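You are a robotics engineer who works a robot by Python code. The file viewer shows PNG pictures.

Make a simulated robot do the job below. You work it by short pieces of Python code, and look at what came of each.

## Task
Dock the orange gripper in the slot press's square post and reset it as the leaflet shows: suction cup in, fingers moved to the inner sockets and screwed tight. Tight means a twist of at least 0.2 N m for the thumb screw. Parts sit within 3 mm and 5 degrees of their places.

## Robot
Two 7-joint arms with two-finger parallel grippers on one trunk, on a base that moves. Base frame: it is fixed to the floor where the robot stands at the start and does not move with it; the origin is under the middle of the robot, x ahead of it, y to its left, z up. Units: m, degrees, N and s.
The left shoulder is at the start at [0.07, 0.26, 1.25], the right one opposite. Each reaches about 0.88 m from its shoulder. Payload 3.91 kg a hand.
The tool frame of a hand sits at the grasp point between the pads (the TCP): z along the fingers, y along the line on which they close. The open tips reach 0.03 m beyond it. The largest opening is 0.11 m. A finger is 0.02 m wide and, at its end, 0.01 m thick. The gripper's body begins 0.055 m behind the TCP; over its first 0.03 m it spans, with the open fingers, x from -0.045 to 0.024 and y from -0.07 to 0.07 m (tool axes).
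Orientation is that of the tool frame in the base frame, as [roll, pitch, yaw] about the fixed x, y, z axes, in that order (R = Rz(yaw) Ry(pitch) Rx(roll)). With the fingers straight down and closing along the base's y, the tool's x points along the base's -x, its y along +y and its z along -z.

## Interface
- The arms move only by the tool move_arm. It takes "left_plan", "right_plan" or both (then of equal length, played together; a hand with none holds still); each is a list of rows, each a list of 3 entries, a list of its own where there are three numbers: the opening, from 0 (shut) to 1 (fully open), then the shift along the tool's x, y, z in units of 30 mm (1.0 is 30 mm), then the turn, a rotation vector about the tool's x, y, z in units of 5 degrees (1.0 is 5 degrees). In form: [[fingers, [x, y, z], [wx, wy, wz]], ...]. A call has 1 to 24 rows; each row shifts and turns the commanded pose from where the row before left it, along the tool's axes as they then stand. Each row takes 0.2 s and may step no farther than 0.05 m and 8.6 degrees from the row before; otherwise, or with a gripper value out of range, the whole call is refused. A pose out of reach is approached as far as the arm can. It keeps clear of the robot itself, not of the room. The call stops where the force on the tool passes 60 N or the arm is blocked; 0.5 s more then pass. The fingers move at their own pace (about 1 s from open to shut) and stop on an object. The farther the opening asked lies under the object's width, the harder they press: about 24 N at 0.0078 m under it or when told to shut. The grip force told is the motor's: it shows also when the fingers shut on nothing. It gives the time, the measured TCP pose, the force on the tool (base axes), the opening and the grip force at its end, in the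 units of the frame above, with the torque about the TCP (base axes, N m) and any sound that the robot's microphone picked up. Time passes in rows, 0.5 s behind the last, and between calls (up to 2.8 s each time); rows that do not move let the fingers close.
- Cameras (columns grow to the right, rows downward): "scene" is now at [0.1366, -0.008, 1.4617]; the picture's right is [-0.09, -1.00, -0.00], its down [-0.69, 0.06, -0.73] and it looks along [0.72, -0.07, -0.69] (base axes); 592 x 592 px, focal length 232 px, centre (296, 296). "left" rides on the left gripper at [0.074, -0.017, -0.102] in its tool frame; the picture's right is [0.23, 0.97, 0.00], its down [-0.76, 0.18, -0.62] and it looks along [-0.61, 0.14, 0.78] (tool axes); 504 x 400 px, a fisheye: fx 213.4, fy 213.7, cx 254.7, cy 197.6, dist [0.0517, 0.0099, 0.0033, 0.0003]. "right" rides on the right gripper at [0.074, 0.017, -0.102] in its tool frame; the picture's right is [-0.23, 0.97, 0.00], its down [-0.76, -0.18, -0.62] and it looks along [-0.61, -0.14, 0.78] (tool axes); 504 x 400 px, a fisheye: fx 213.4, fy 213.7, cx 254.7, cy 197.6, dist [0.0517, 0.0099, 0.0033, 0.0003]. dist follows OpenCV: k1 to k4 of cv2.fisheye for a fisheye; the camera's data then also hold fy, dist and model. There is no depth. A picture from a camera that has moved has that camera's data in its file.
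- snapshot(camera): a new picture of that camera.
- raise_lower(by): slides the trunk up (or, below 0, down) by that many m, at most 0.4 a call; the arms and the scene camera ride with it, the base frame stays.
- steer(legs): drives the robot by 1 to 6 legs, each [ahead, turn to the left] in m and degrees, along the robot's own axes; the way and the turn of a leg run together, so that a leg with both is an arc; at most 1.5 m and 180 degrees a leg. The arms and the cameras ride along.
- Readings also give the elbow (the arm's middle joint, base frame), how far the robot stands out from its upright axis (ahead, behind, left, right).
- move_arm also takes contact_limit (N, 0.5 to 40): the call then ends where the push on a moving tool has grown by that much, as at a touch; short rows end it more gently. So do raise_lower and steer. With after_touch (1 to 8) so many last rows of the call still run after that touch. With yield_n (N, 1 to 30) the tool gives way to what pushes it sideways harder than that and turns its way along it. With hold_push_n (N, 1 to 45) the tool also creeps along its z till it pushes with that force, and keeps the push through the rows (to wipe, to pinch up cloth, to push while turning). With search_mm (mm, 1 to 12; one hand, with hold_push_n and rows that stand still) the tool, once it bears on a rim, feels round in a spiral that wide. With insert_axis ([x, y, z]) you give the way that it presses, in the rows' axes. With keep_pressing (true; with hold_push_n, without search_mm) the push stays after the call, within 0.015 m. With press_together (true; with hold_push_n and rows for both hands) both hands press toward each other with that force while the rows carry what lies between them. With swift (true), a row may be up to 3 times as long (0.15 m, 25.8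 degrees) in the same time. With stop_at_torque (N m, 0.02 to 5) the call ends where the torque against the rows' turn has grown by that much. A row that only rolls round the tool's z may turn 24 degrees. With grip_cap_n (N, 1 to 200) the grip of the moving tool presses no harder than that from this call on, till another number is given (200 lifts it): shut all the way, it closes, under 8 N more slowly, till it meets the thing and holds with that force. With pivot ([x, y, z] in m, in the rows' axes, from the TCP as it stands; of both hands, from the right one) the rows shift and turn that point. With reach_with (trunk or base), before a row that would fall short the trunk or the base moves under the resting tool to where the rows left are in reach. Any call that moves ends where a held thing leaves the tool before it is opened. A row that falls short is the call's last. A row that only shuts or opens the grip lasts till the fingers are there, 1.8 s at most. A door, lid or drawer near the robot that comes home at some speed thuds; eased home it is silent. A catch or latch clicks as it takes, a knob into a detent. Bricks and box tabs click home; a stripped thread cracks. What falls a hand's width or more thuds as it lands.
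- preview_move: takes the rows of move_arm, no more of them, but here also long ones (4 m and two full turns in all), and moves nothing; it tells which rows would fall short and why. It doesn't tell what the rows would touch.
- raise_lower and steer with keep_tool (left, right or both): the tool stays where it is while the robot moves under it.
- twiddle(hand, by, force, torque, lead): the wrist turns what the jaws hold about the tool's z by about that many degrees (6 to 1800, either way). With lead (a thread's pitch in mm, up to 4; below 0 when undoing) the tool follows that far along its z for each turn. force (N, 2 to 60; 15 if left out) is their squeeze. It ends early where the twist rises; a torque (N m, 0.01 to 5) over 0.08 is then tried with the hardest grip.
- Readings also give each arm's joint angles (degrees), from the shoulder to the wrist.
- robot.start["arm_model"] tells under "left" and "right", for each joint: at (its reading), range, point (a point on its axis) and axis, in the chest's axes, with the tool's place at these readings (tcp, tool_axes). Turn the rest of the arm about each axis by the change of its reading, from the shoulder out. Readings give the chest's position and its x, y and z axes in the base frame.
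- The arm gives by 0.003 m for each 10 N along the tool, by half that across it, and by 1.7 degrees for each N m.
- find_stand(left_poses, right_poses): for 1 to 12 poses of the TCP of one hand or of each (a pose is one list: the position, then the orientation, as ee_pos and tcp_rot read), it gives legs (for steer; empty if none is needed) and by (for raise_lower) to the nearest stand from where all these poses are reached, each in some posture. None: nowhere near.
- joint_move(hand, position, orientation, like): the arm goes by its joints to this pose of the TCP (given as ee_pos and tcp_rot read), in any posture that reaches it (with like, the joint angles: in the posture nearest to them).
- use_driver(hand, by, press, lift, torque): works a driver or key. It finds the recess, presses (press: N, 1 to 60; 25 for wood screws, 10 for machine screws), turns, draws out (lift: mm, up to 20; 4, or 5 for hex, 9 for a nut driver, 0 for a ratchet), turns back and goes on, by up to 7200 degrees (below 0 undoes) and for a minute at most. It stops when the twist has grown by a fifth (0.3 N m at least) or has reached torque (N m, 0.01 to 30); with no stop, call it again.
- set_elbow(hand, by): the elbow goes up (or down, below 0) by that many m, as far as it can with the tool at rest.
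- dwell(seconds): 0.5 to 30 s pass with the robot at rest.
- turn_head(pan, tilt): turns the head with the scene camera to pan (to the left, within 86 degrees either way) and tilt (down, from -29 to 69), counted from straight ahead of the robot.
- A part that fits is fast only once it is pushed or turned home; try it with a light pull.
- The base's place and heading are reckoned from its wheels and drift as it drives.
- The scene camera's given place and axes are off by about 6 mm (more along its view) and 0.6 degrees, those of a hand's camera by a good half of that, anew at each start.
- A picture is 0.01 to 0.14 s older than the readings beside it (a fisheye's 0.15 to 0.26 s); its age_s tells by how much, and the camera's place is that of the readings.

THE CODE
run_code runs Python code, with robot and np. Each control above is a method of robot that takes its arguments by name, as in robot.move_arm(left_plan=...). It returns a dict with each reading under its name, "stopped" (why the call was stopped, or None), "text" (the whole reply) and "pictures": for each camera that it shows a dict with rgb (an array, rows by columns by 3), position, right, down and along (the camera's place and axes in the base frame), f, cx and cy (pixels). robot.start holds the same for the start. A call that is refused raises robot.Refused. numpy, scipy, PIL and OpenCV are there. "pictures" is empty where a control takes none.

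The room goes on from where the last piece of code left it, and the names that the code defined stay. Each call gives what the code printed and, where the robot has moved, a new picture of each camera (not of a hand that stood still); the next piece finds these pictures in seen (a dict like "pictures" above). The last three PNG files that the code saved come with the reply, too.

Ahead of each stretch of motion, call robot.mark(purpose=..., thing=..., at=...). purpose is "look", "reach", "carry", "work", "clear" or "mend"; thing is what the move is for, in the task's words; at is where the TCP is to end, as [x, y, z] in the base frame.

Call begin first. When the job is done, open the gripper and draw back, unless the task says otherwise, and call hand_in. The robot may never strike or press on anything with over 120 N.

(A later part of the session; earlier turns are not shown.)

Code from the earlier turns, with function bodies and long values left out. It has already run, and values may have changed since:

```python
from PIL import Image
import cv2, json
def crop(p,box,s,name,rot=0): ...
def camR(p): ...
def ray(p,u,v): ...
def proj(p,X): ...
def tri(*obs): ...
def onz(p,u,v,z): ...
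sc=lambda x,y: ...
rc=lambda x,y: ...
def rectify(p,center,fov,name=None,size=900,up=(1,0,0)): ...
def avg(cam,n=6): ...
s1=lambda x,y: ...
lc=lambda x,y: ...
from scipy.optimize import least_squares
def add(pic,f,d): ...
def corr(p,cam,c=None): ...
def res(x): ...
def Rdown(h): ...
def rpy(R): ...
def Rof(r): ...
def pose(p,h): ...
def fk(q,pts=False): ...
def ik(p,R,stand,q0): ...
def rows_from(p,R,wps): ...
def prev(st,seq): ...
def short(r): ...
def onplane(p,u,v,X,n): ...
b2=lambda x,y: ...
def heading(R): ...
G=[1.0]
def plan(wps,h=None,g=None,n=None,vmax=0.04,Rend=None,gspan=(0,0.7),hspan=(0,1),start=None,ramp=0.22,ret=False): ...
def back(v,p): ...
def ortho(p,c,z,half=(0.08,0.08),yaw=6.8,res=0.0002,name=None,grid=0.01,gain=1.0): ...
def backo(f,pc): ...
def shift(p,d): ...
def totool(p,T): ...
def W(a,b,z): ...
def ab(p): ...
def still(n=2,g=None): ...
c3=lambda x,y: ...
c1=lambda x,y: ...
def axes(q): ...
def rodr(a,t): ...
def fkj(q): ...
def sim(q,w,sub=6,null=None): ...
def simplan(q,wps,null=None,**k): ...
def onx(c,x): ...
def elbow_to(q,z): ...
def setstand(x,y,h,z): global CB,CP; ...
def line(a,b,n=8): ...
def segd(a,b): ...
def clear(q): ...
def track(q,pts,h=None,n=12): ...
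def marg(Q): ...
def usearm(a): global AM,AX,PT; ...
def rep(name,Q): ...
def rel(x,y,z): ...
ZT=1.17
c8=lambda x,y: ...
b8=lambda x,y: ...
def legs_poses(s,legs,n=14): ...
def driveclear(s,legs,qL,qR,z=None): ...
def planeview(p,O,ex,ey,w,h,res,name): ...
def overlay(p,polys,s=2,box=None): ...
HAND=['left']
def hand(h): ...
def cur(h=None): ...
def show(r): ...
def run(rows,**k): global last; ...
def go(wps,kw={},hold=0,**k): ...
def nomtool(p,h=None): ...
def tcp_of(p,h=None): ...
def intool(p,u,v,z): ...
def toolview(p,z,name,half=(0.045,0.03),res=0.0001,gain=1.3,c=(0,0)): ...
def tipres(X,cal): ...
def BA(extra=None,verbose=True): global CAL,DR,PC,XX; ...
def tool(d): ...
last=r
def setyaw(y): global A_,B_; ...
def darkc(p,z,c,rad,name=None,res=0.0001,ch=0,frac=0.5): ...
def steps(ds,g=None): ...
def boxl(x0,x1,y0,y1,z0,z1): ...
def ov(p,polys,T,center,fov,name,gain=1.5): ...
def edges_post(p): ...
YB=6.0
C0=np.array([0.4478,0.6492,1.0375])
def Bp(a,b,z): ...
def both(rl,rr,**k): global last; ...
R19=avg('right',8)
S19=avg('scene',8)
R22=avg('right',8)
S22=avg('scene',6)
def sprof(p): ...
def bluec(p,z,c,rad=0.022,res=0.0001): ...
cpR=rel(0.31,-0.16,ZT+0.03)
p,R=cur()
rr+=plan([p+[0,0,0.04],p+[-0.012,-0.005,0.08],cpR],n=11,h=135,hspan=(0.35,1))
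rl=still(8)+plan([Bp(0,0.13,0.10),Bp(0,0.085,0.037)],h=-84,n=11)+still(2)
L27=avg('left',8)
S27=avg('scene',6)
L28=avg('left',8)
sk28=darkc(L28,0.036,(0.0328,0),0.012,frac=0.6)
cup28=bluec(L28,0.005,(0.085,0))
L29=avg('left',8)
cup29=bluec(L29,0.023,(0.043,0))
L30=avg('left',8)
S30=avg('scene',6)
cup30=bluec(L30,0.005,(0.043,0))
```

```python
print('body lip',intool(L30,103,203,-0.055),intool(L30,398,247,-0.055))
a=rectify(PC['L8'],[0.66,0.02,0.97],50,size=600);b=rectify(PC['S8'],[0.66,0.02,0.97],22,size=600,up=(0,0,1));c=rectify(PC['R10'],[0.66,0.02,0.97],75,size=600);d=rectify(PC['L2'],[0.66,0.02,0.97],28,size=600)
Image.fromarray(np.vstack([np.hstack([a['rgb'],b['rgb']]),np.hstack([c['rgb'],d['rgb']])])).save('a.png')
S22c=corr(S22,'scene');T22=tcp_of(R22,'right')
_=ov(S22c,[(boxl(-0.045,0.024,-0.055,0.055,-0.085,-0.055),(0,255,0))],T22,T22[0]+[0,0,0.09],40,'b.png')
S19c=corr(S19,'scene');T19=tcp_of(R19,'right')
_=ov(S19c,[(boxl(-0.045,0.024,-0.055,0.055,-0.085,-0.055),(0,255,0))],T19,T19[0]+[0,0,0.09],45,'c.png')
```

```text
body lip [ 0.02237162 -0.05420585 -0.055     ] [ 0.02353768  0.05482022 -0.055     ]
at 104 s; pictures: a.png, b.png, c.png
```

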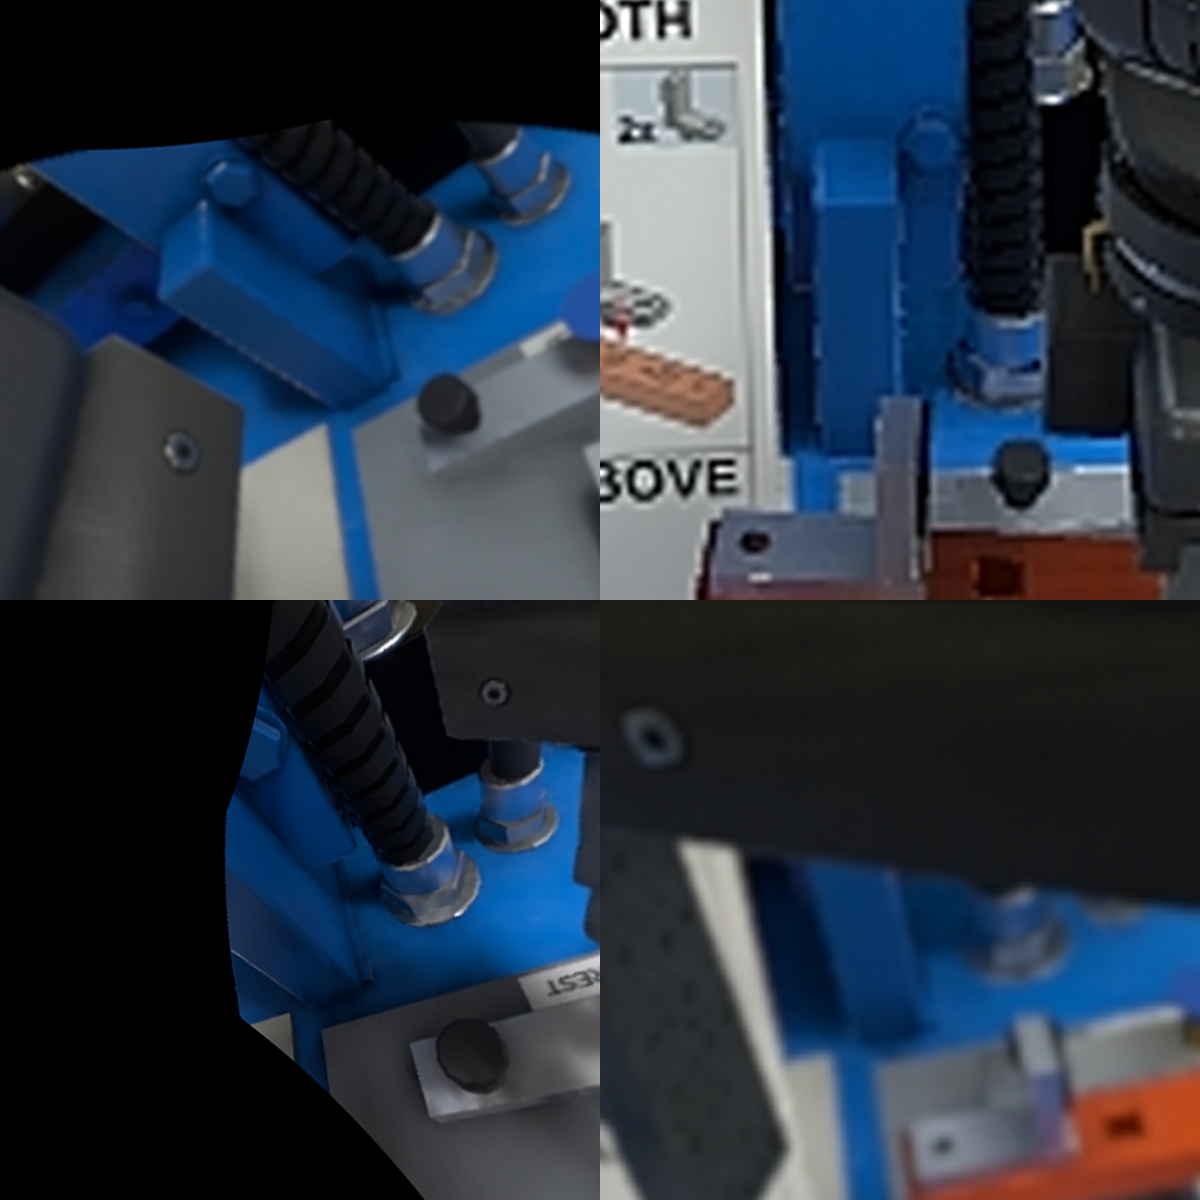

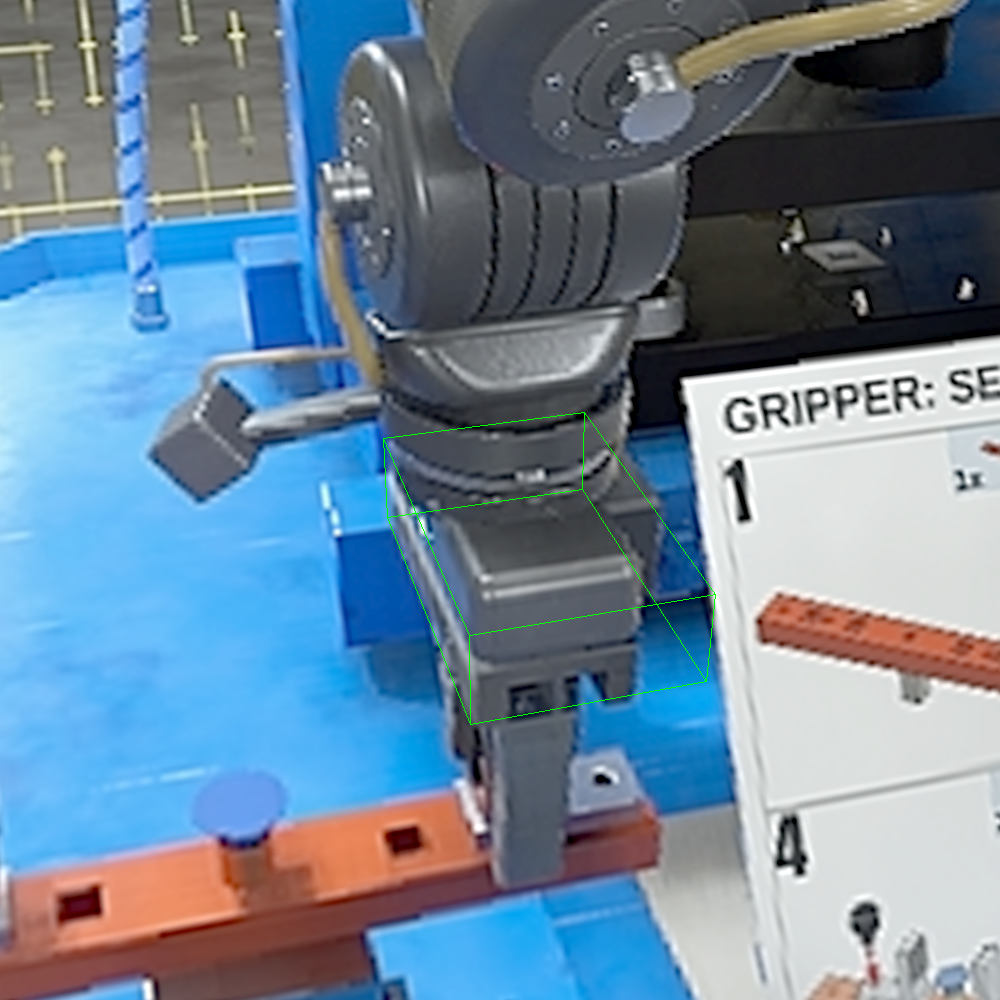

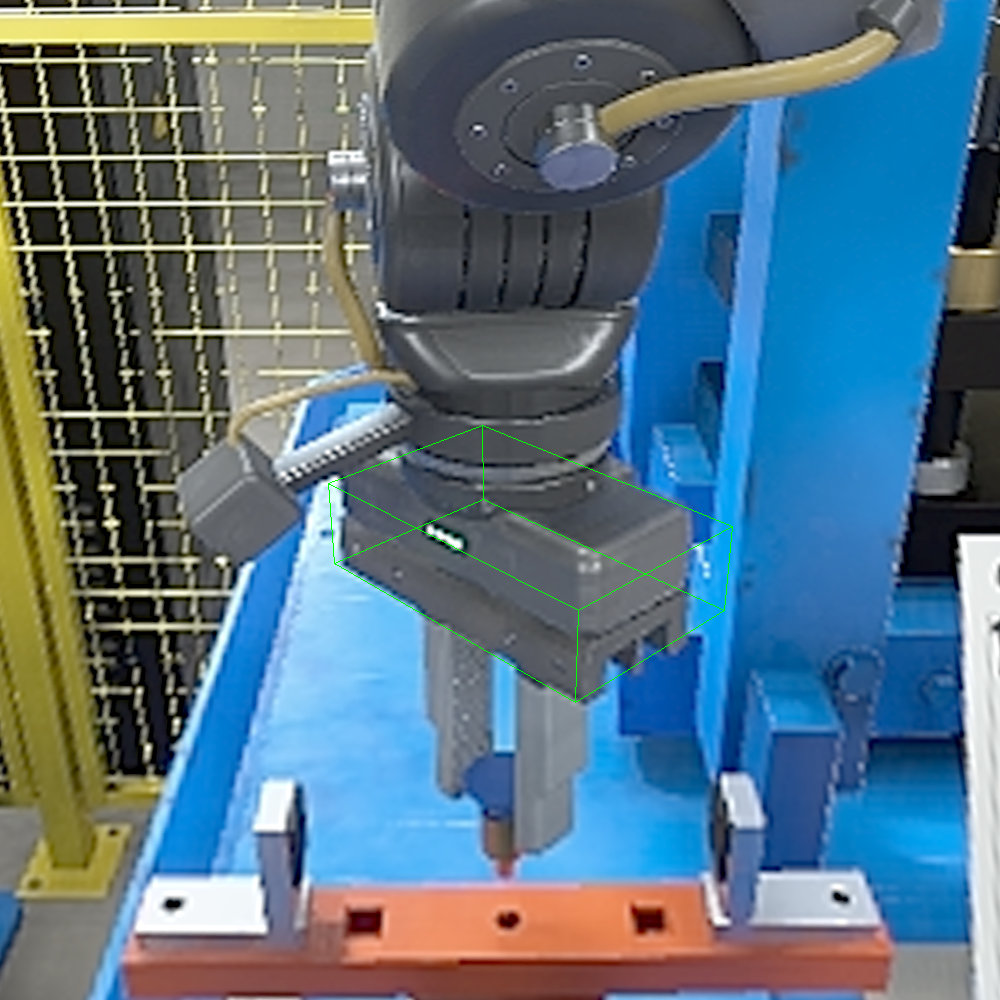

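```python
print('block top front right',tri((a,205,268),(b,295,207)),'left',tri((a,162,305),(b,216,207)))
hand('left');p,R=cur();rows=still(2,0.38);G[0]=0.38
setstand(-0.016,0.612,4.6,ZT);cpL=rel(0.31,0.10,ZT+0.02)
rows+=plan([p+[0,0,0.04],p+[-0.012,0.003,0.08],cpL],n=10)
robot.mark(purpose="clear",thing="left finger",at=[float(v) for v in cpL])
t=robot.preview_move(left_plan=rows)['text'];print(t)
if 'every' in t: r=run(rows)
qL=np.array(last['left_joint angles']);qR=np.array(last['right_joint angles'])
def threeleg(s,e,bow=0):
    d=np.array(e[:2])-s[:2];hd=np.degrees(np.arctan2(d[1],d[0]));L_=np.linalg.norm(d)
    if bow: L_*=np.radians(bow)/np.sin(np.radians(bow))
    return [[0,round(float(hd+bow-s[2]),1)],[round(float(L_),3),-2*bow],[0,round(float(e[2]-hd+bow),1)]]
s0=(-0.014,0.611,4.6)
for SA in [(0.07,-0.17,7),(0.07,-0.12,0),(0.06,-0.07,-5)]:
    legs=threeleg(s0,SA);print(SA,legs,driveclear(s0,legs,qL,qR))
    usearm('left');setstand(*SA,ZT);rep('screwL',track(qL,[(0.53,-0.05,1.08),(0.594,-0.035,1.0),(0.594,-0.035,0.96)],h=-90))
    usearm('right');rep('screwR',track(qR,[(0.611,-0.182,1.0),(0.611,-0.182,0.96)],h=130))
    for bow in(0,10,16): legs=threeleg(SA,s0,bow);print('   back',legs,driveclear(SA,legs,qL,qR))
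```

```text
block top front right (array([0.6397, 0.0207, 1.0323]), [0.0004, 0.0004]) left (array([0.6381, 0.0522, 1.0306]), [0.0016, 0.0016])
every row is in reach
t: 106.9 | left_ee_pos: [0.2837, 0.7358, 1.1915] | left_tcp_rot: [-180.0, -0.1, -84.0] | left_wrist_force: [-0.1, -0.1, -0.7] | left_ft_torque: [0.01, 0.02, 0.0] | left_width: 0.0418 | left_gripper_force: 0.1 | left_joint angles: [146.0, 19.8, -91.8, 128.2, -64.2, 50.8, -58.7] | left_elbow: [0.2309, 0.9903, 1.4704] | left joints allow a turn about the tool's z of: [110.0, -230.0] | chest position: [-0.0154, 0.6125, 1.1674] | stops so far: 1
(0.07, -0.17, 7) [[0, -88.5], [0.786, 0], [0, 90.9]] ([np.float64(0.057), np.float64(0.217)], array([ 0.07 , -0.171,  7.   ]))
  screwL   clr 0.039 marg [25. 27. 25. 17. 18. 65. 73.] end [ 115.    4. -122.   93.  -59.   24.  -99.] elb [0.45 0.14 1.32] rel [0.42 0.26 0.15] rad 0.495
  screwR   clr 0.127 marg [20. 29. 26. 13. 15. 62. 43.] end [ 115.    6. -121.   94.  -60.   23. -126.] elb [ 0.52 -0.39  1.32] rel [ 0.42 -0.27  0.15] rad 0.501
   back [[0, 89.1], [0.786, 0], [0, -91.5]] ([np.float64(0.178), np.float64(0.009)], array([-0.014,  0.612,  4.6  ]))
   back [[0, 99.1], [0.79, -20], [0, -81.5]] ([np.float64(0.183), np.float64(0.033)], array([-0.014,  0.612,  4.6  ]))
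   back [[0, 105.1], [0.796, -32], [0, -75.5]] ([np.float64(0.185), np.float64(0.033)], array([-0.013,  0.611,  4.6  ]))
(0.07, -0.12, 0) [[0, -88.0], [0.736, 0], [0, 83.4]] ([np.float64(0.044), np.float64(0.217)], array([ 0.071, -0.12 , -0.   ]))
  screwL   clr 0.039 marg [25. 30. 26. 16. 18. 65. 80.] end [ 116.    7. -121.   97.  -60.   22.  -91.] elb [0.49 0.16 1.32] rel [0.42 0.28 0.15] rad 0.505
  screwR   clr 0.127 marg [20. 26. 25. 13. 16. 62. 38.] end [ 115.    3. -122.   91.  -59.   25. -133.] elb [ 0.49 -0.38  1.32] rel [ 0.42 -0.26  0.15] rad 0.492
   back [[0, 96.6], [0.736, 0], [0, -92.0]] ([np.float64(0.128), np.float64(0.005)], array([-0.015,  0.611,  4.6  ]))
   back [[0, 106.6], [0.74, -20], [0, -82.0]] ([np.float64(0.132), np.float64(0.02)], array([-0.015,  0.611,  4.6  ]))
   back [[0, 112.6], [0.745, -32], [0, -76.0]] ([np.float64(0.135), np.float64(0.023)], array([-0.015,  0.611,  4.6  ]))
(0.06, -0.07, -5) [[0, -88.4], [0.685, 0], [0, 78.8]] ([np.float64(0.033), np.float64(0.217)], array([ 0.06, -0.07, -5.  ]))
  screwL   clr 0.039 marg [25. 30. 26. 17. 18. 65. 84.] end [ 115.    7. -121.   96.  -60.   22.  -87.] elb [0.5  0.17 1.32] rel [0.42 0.28 0.15] rad 0.503
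  screwR   clr 0.127 marg [20. 25. 23. 13. 15. 62. 31.] end [ 115.    2. -124.   86.  -59.   27. -141.] elb [ 0.46 -0.35  1.31] rel [ 0.42 -0.25  0.14] rad 0.489
   back [[0, 101.2], [0.685, 0], [0, -91.6]] ([np.float64(0.103), np.float64(0.005)], array([-0.014,  0.611,  4.6  ]))
   back [[0, 111.2], [0.688, -20], [0, -81.6]] ([np.float64(0.107), np.float64(0.013)], array([-0.014,  0.611,  4.6  ]))
   back [[0, 117.2], [0.694, -32], [0, -75.6]] ([np.float64(0.11), np.float64(0.011)], array([-0.014,  0.611,  4.6  ]))
at 107 s; pictures: scene, left
```

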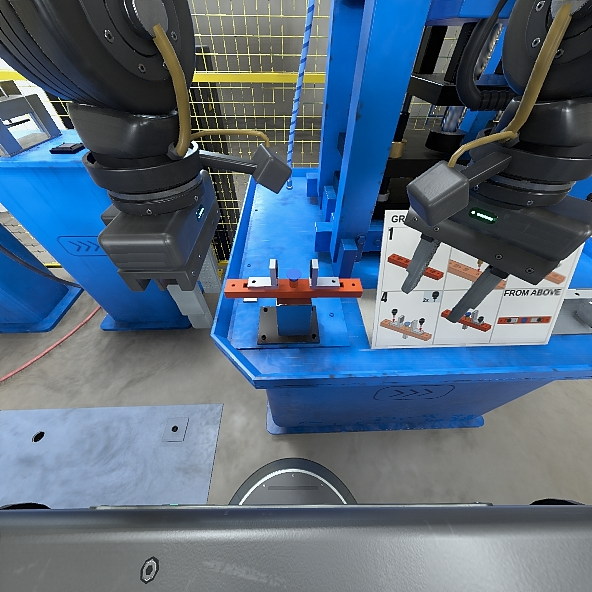

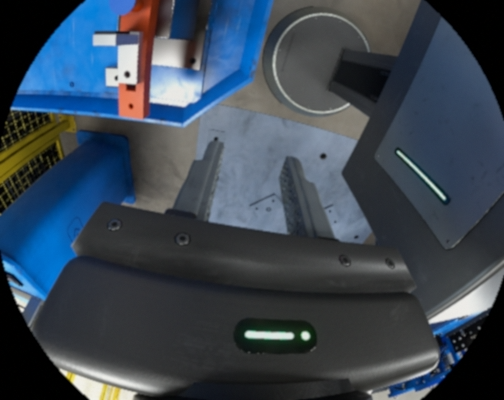

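```python
L31=avg('left',8);R31=avg('right',8);S31=avg('scene',6)
SA=(0.04,-0.17,7);legs=threeleg(s0,SA);print(legs,driveclear(s0,legs,qL,qR),driveclear(SA,threeleg(SA,s0,10),qL,qR))
robot.mark(purpose="reach",thing="thumb screws",at=[0.612,-0.182,0.962])
r=robot.steer(legs=legs);last=r;print(r['text'])
L32=avg('left',8);R32=avg('right',8);S32=avg('scene',6);R32c=corr(R32,'right');L32c=corr(L32,'left');S32c=corr(S32,'scene')
im32,f32=ortho(R32c,(0.5725,-0.1125),0.942,half=(0.075,0.11),res=0.0002,yaw=7.0,name='a.png',gain=1.2)
im32s,f32s=ortho(S32c,(0.5725,-0.1125),0.942,half=(0.075,0.11),res=0.0002,yaw=7.0,name='b.png',gain=1.2)
_=ortho(corr(R31,'right'),C0,C0[2]+0.01,half=(0.05,0.14),res=0.00025,yaw=YB,name='c.png',gain=1.0)
```

```text
[[0, -90.6], [0.783, 0], [0, 93.0]] ([np.float64(0.055), np.float64(0.217)], array([ 0.041, -0.17 ,  7.   ])) ([np.float64(0.211), np.float64(0.033)], array([-0.015,  0.611,  4.6  ]))
t: 119.0
left_ee_pos: [0.3324, -0.0497, 1.192]
left_tcp_rot: [-180.0, 0.0, -82.2]
left_wrist_force: [0.5, 0.3, -0.2]
left_ft_torque: [0.04, 0.04, 0.01]
left_width: 0.0418
left_gripper_force: 0.0
left_joint angles: [145.9, 19.8, -91.7, 128.2, -64.3, 50.8, -58.7]
left_elbow: [0.2667, 0.2043, 1.4683]
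right_ee_pos: [0.3608, -0.3084, 1.1995]
right_tcp_rot: [-180.0, 0.4, 136.6]
right_wrist_force: [-0.1, 0.8, 0.5]
right_ft_torque: [0.02, -0.01, 0.0]
right_width: 0.0459
right_gripper_force: 0.1
right_joint angles: [150.5, 28.7, -96.6, 132.2, -65.7, 53.6, -107.7]
right_elbow: [0.3207, -0.5697, 1.4675]
trunk travel left (down, up): [-0.678, 0.262]
robot x, y, heading: [0.0373, -0.1848, 6.3]
stands out: [0.368, 0.284, 0.422, 0.48]
chest position: [0.0357, -0.1837, 1.168]
chest axes: [[0.9938, 0.1116, -0.0001], [-0.1116, 0.9938, 0.0004], [0.0001, -0.0004, 1.0]]
head pan, tilt: [0.0, 48.0]
stops so far: 1
at 119 s; pictures: scene, right, left, a.png, b.png, c.png
```

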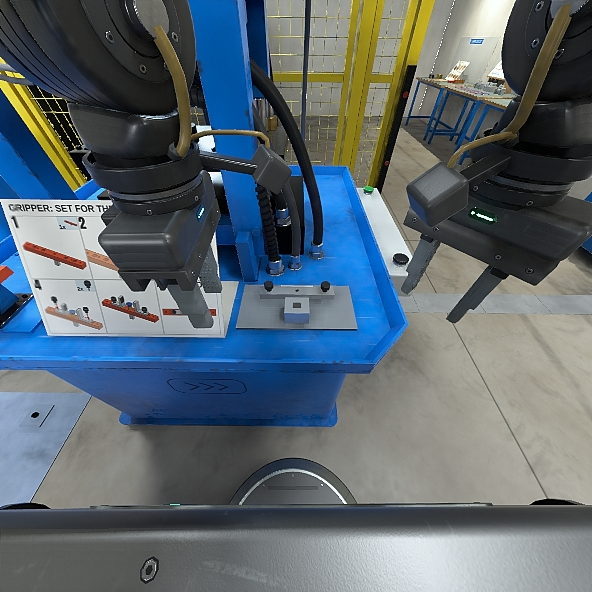

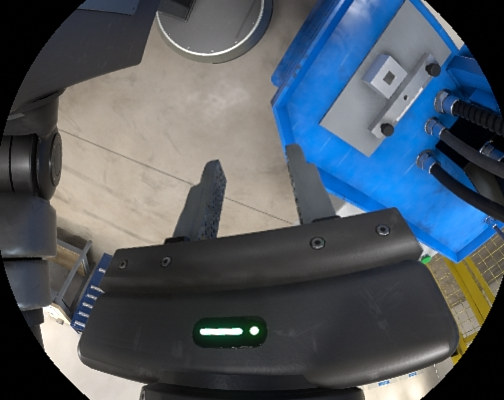

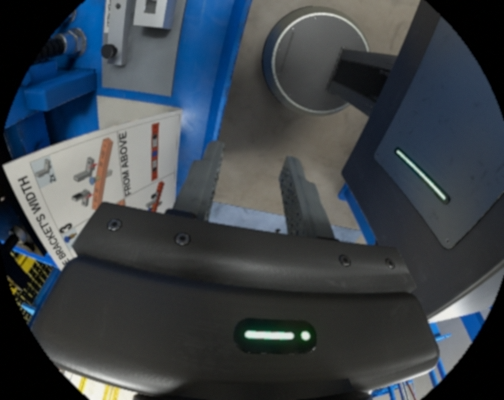

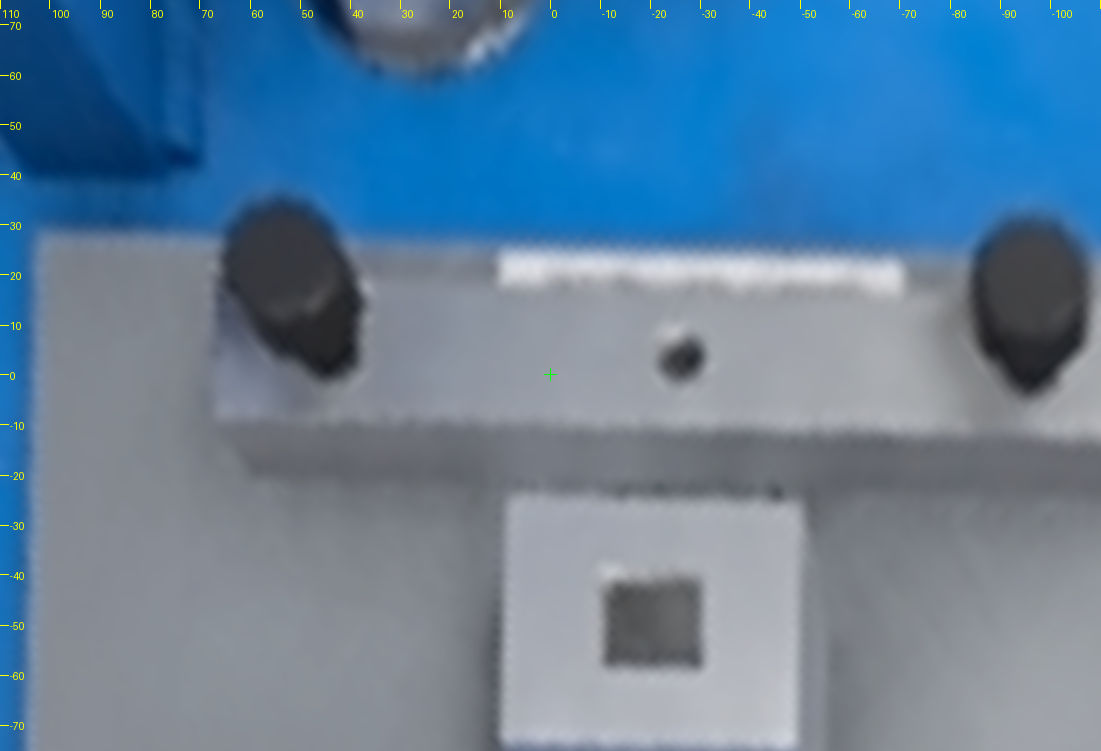

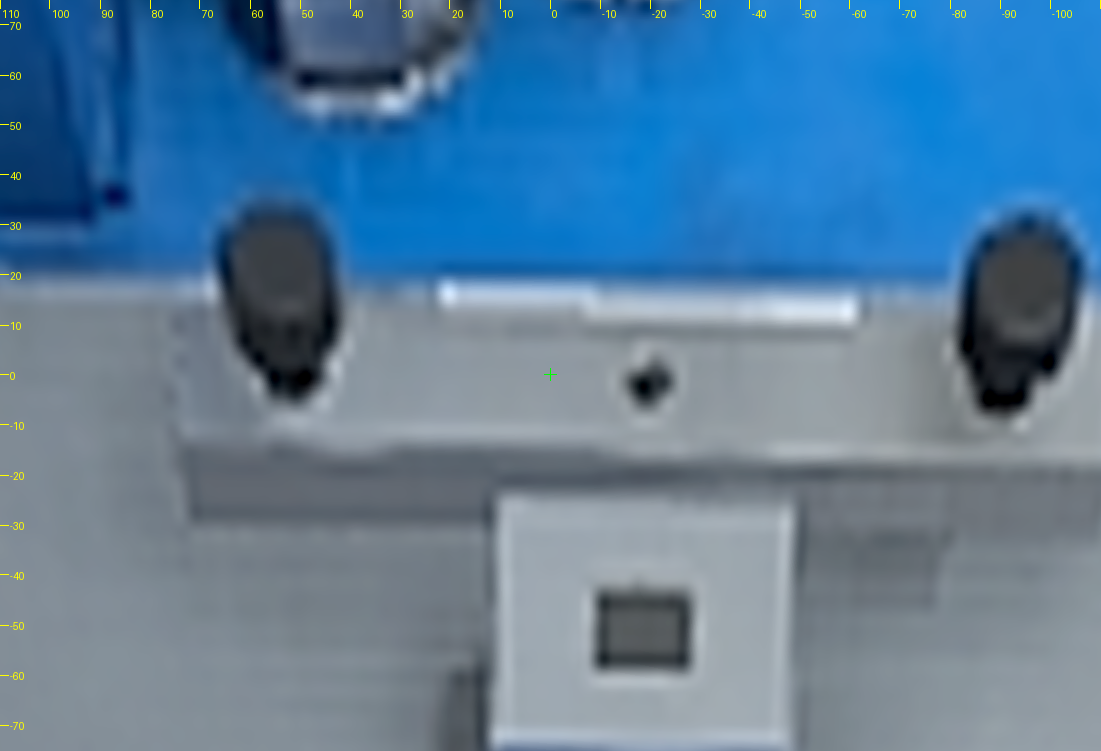

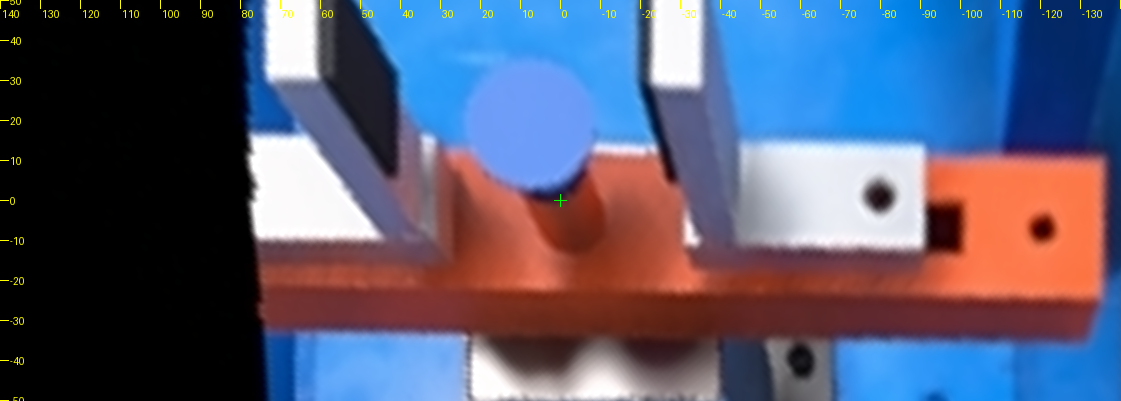

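```python
sL=(f32(282,258)+f32s(276,258))/2;sR=(f32(1030,276)+f32s(1028,270))/2;print(sL,sR)
hand('right')
robot.mark(purpose="reach",thing="right thumb screw",at=[float(v) for v in sR+[0,0,0.017]])
r=go([sR+[-0.07,-0.03,0.12],sR+[0,0,0.045]],h=130,g=0.38,hold=2)
R33=avg('right',8)
def circ(p,z,c,r0,rad=None,res=0.0001,arc=(0,360),ws=(30,15,10)):
    rad=rad or r0+0.008
    q=corr(nomtool(p),HAND[0]);n=int(rad/res);g=np.arange(-n,n+1)*res;xx,yy=np.meshgrid(c[0]+g,c[1]+g)
    m=proj(q,np.stack([xx,yy,xx*0+z],-1)).astype(np.float32)
    im=cv2.GaussianBlur(cv2.remap(p['rgb'].astype(np.float32),m[...,0],m[...,1],cv2.INTER_CUBIC),(0,0),2)
    cc=np.array([n,n],float);r0=r0/res
    for w_ in ws:
        pts=[]
        for a in np.radians(np.arange(*arc,5)):
            rr=np.arange(r0-w_,r0+w_);u=(cc[0]+rr*np.cos(a)).astype(np.float32);v=(cc[1]+rr*np.sin(a)).astype(np.float32)
            pr=cv2.remap(im,u[None],v[None],cv2.INTER_LINEAR)[0];i=np.argmax(np.linalg.norm(np.gradient(pr,axis=0),axis=1));pts.append((u[i],v[i]))
        pts=np.array(pts);s=least_squares(lambda x:np.linalg.norm(pts-x[:2],axis=1)-x[2],np.r_[cc,r0],loss='cauchy',f_scale=2).x;cc,r0=s[:2],s[2]
    return np.r_[np.array(c)+(cc-n)*res,2*r0*res].round(5)
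g33=toolview(R33,0.045,'a.png',half=(0.035,0.035),res=0.00008,gain=1.8)
```

```text
[ 0.58912026 -0.05585226  0.942     ] [ 0.60442302 -0.20509979  0.942     ]
t: 121.9 | right_ee_pos: [0.6044, -0.2049, 0.9843] | right_tcp_rot: [-180.0, 0.0, 130.0] | right_wrist_force: [0.1, 0.0, 0.4] | right_mean force: [0.29, 0.16, -0.3] | right_ft_torque: [0.0, -0.03, -0.01] | right_width: 0.0427 | right_gripper_force: 0.1 | right_joint angles: [116.5, 5.6, -121.1, 86.7, -63.2, 27.9, -133.1] | right_elbow: [0.4796, -0.4065, 1.3222] | right joints allow a turn about the tool's z of: [310.0, -50.0] | chest position: [0.0359, -0.1834, 1.168] | stops so far: 1
at 122 s; pictures: scene, right, a.png
```

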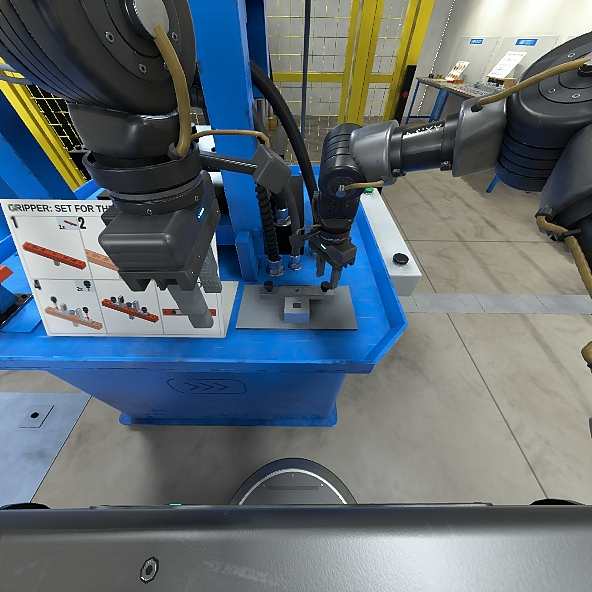

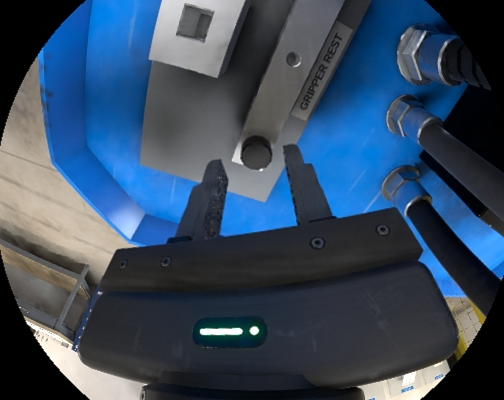

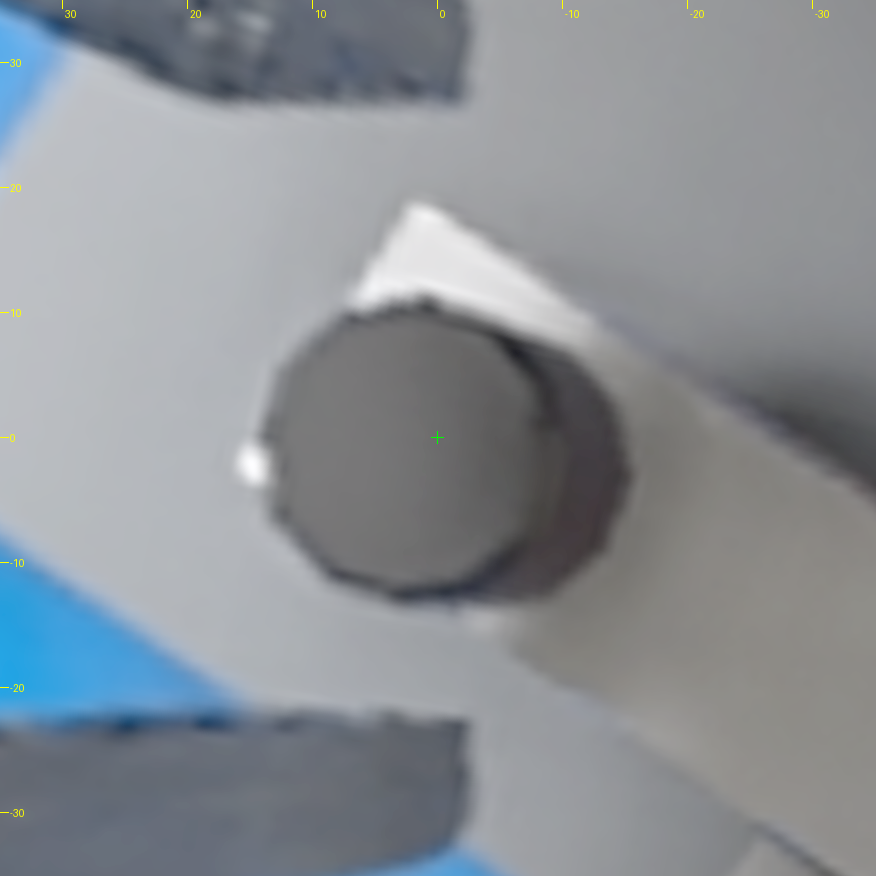

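```python
rows=plan([tool([-0.0009,0.00125,0.0255])],n=4,g=0.33,h=140)+still(1,0.33)+still(1,0.0)
r=run(rows)
R34=avg('right',8);g34=toolview(R34,0.017,'a.png',half=(0.035,0.035),res=0.00008,gain=1.8)
```

```text
t: 123.6 | right_ee_pos: [0.6067, -0.204, 0.9611] | right_tcp_rot: [-179.9, -0.1, 140.2] | right_wrist_force: [0.2, -0.9, -0.4] | right_mean force: [-0.14, -0.02, -0.06] | right_ft_torque: [0.03, 0.0, -0.03] | right_width: 0.0237 | right_gripper_force: 24.2 | right_joint angles: [114.6, 4.7, -123.5, 86.3, -60.2, 26.4, -142.4] | right_elbow: [0.4833, -0.3992, 1.3106] | right joints allow a turn about the tool's z of: [320.0, -40.0] | chest position: [0.0358, -0.1832, 1.168] | stops so far: 1
at 124 s; pictures: scene, right, a.png
```

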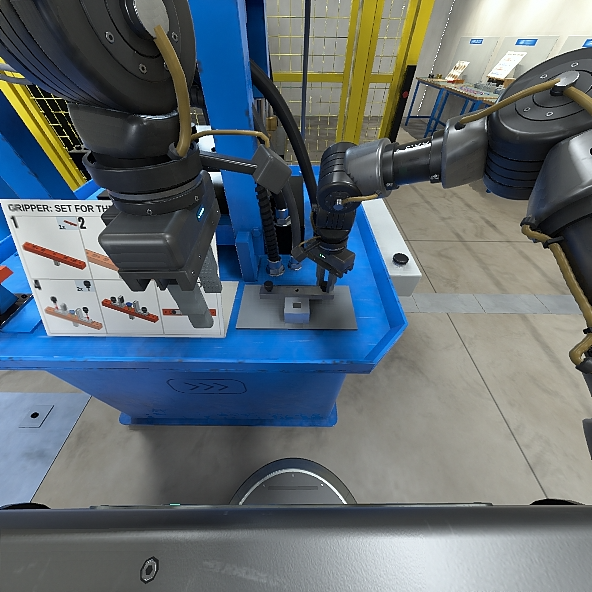

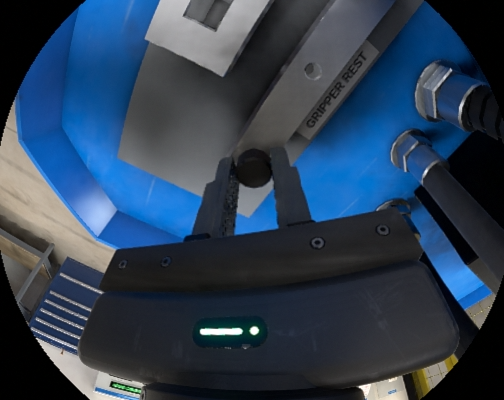

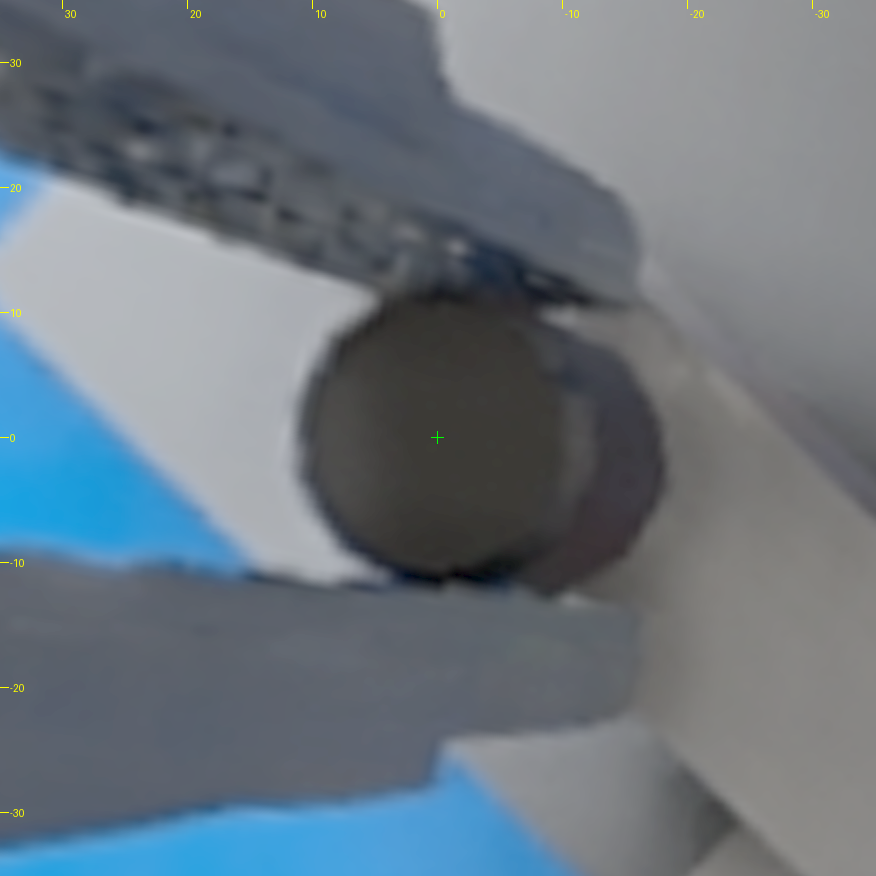

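```python
setstand(0.036,-0.183,6.4,ZT);cpR=rel(0.305,-0.145,ZT+0.055);cpL=rel(0.31,0.11,ZT+0.02)
sL=sL+[0.0012,0.0003,0]
p,R=cur()
r1,w1=plan([p+[0,0,0.035]],n=4,ret=True,ramp=0.3)
rr=r1+plan([p+[-0.025,-0.01,0.09],cpR],start=w1[-1][1:],n=13)
hand('left');rl=still(8)+plan([sL+[-0.08,-0.013,0.12],sL+[0,0,0.045]],h=-86,n=12)+still(2)
robot.mark(purpose="reach",thing="left thumb screw",at=[float(v) for v in sL+[0,0,0.017]])
r=both(rl,rr)
L35=avg('left',8);zk=(tcp_of(L35)[0][2]+cur()[0][2])/2-0.942;print(zk)
g35=toolview(L35,zk,'a.png',half=(0.035,0.035),res=0.00008,gain=1.8)
```

```text
t: 128.1 | left_ee_pos: [0.59, -0.0569, 0.9854] | left_tcp_rot: [179.9, 0.2, -86.3] | left_wrist_force: [0.2, 0.1, 0.2] | left_mean force: [-0.08, 0.26, -0.42] | left_ft_torque: [-0.02, 0.03, 0.0] | left_width: 0.0418 | left_gripper_force: 0.1 | left_joint angles: [116.9, 2.0, -122.6, 83.9, -61.5, 30.0, -100.9] | left_elbow: [0.4201, 0.1086, 1.3233] | right_ee_pos: [0.3555, -0.2931, 1.2249] | right_tcp_rot: [-179.9, -0.1, 140.2] | right_wrist_force: [-0.3, -0.2, 0.7] | right_mean force: [-0.5, 0.26, -0.15] | right_ft_torque: [0.0, -0.01, 0.01] | right_width: 0.0237 | right_gripper_force: 24.2 | right_joint angles: [152.6, 26.5, -95.1, 127.8, -67.1, 57.7, -112.3] | right_elbow: [0.3154, -0.5576, 1.4815] | left joints allow a turn about the tool's z of: [80.0, -280.0] | right joints allow a turn about the tool's z of: [280.0, -60.0] | robot x, y, heading: [0.0373, -0.1848, 6.3] | stands out: [0.622, 0.284, 0.331, 0.464] | chest position: [0.0359, -0.1833, 1.168] | stops so far: 1
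0.0429863686196339
at 128 s; pictures: scene, right, left, a.png
```

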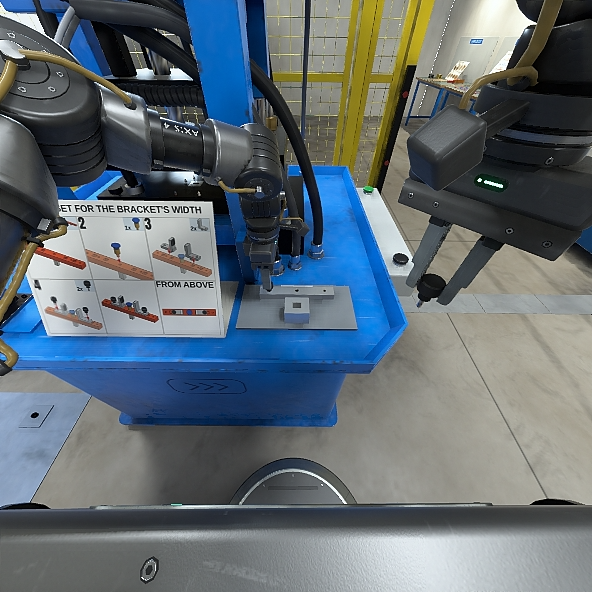

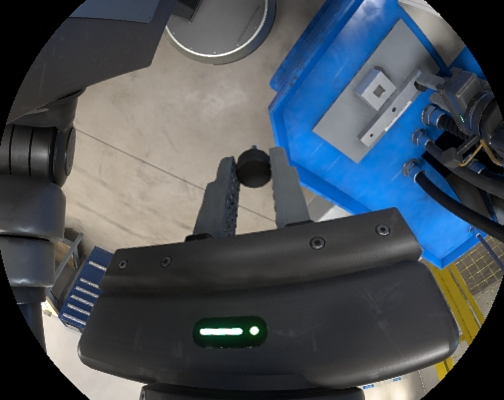

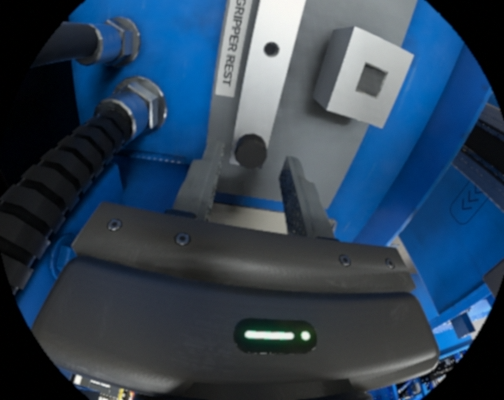

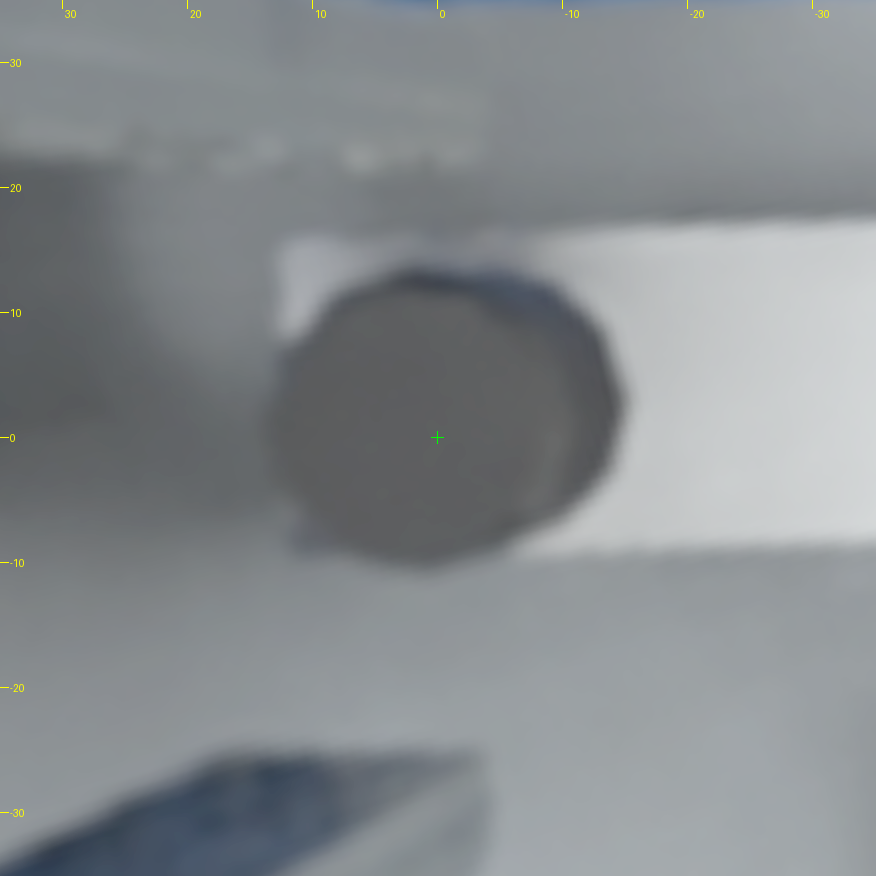

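```python
rows=plan([tool([-0.0018,-0.0013,0.026])],n=4,g=0.33,h=-96.5)+still(1,0.33)+still(1,0.0)
r=run(rows)
L36=avg('left',8);g36=toolview(L36,0.018,'a.png',half=(0.035,0.035),res=0.00008,gain=1.8)
S36=avg('scene',8);R36=avg('right',8)
def cyl(r,z0,z1,c=(0,0)):
    a=np.radians(np.arange(0,361,15));return [[(c[0]+r*np.cos(t),c[1]+r*np.sin(t),z) for t in a] for z in(z0,z1)]
tips=lambda w:[[(-0.0097,s*w/2,0.03),(0.0097,s*w/2,0.03),(0.0097,s*(w/2+0.01),0.03),(-0.0097,s*(w/2+0.01),0.03),(-0.0097,s*w/2,0.03)] for s in(-1,1)]
scr=[(cyl(0.012,0.018,0.032),(0,255,0)),(cyl(0.006,0.032,0.041),(255,0,255)),(cyl(0.003,0.041,0.059),(255,0,0)),(tips(0.0237),(255,255,0))]
T=tcp_of(R36,'right');_=ov(corr(S36,'scene'),scr,T,T[0]+[0,0,-0.03],22,'b.png',gain=1.8)
```

```text
t: 130.0 | left_ee_pos: [0.5902, -0.0547, 0.9595] | left_tcp_rot: [-179.9, 0.0, -96.2] | left_wrist_force: [0.9, -0.5, 1.3] | left_mean force: [0.05, -0.1, 0.18] | left_ft_torque: [0.0, -0.01, 0.0] | left_width: 0.0237 | left_gripper_force: 24.3 | left_joint angles: [115.1, 1.9, -124.8, 84.7, -58.2, 27.9, -109.6] | left_elbow: [0.4277, 0.1104, 1.3116] | left joints allow a turn about the tool's z of: [70.0, -290.0] | chest position: [0.0358, -0.1834, 1.168] | stops so far: 1
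at 130 s; pictures: scene, left, a.png, b.png
```

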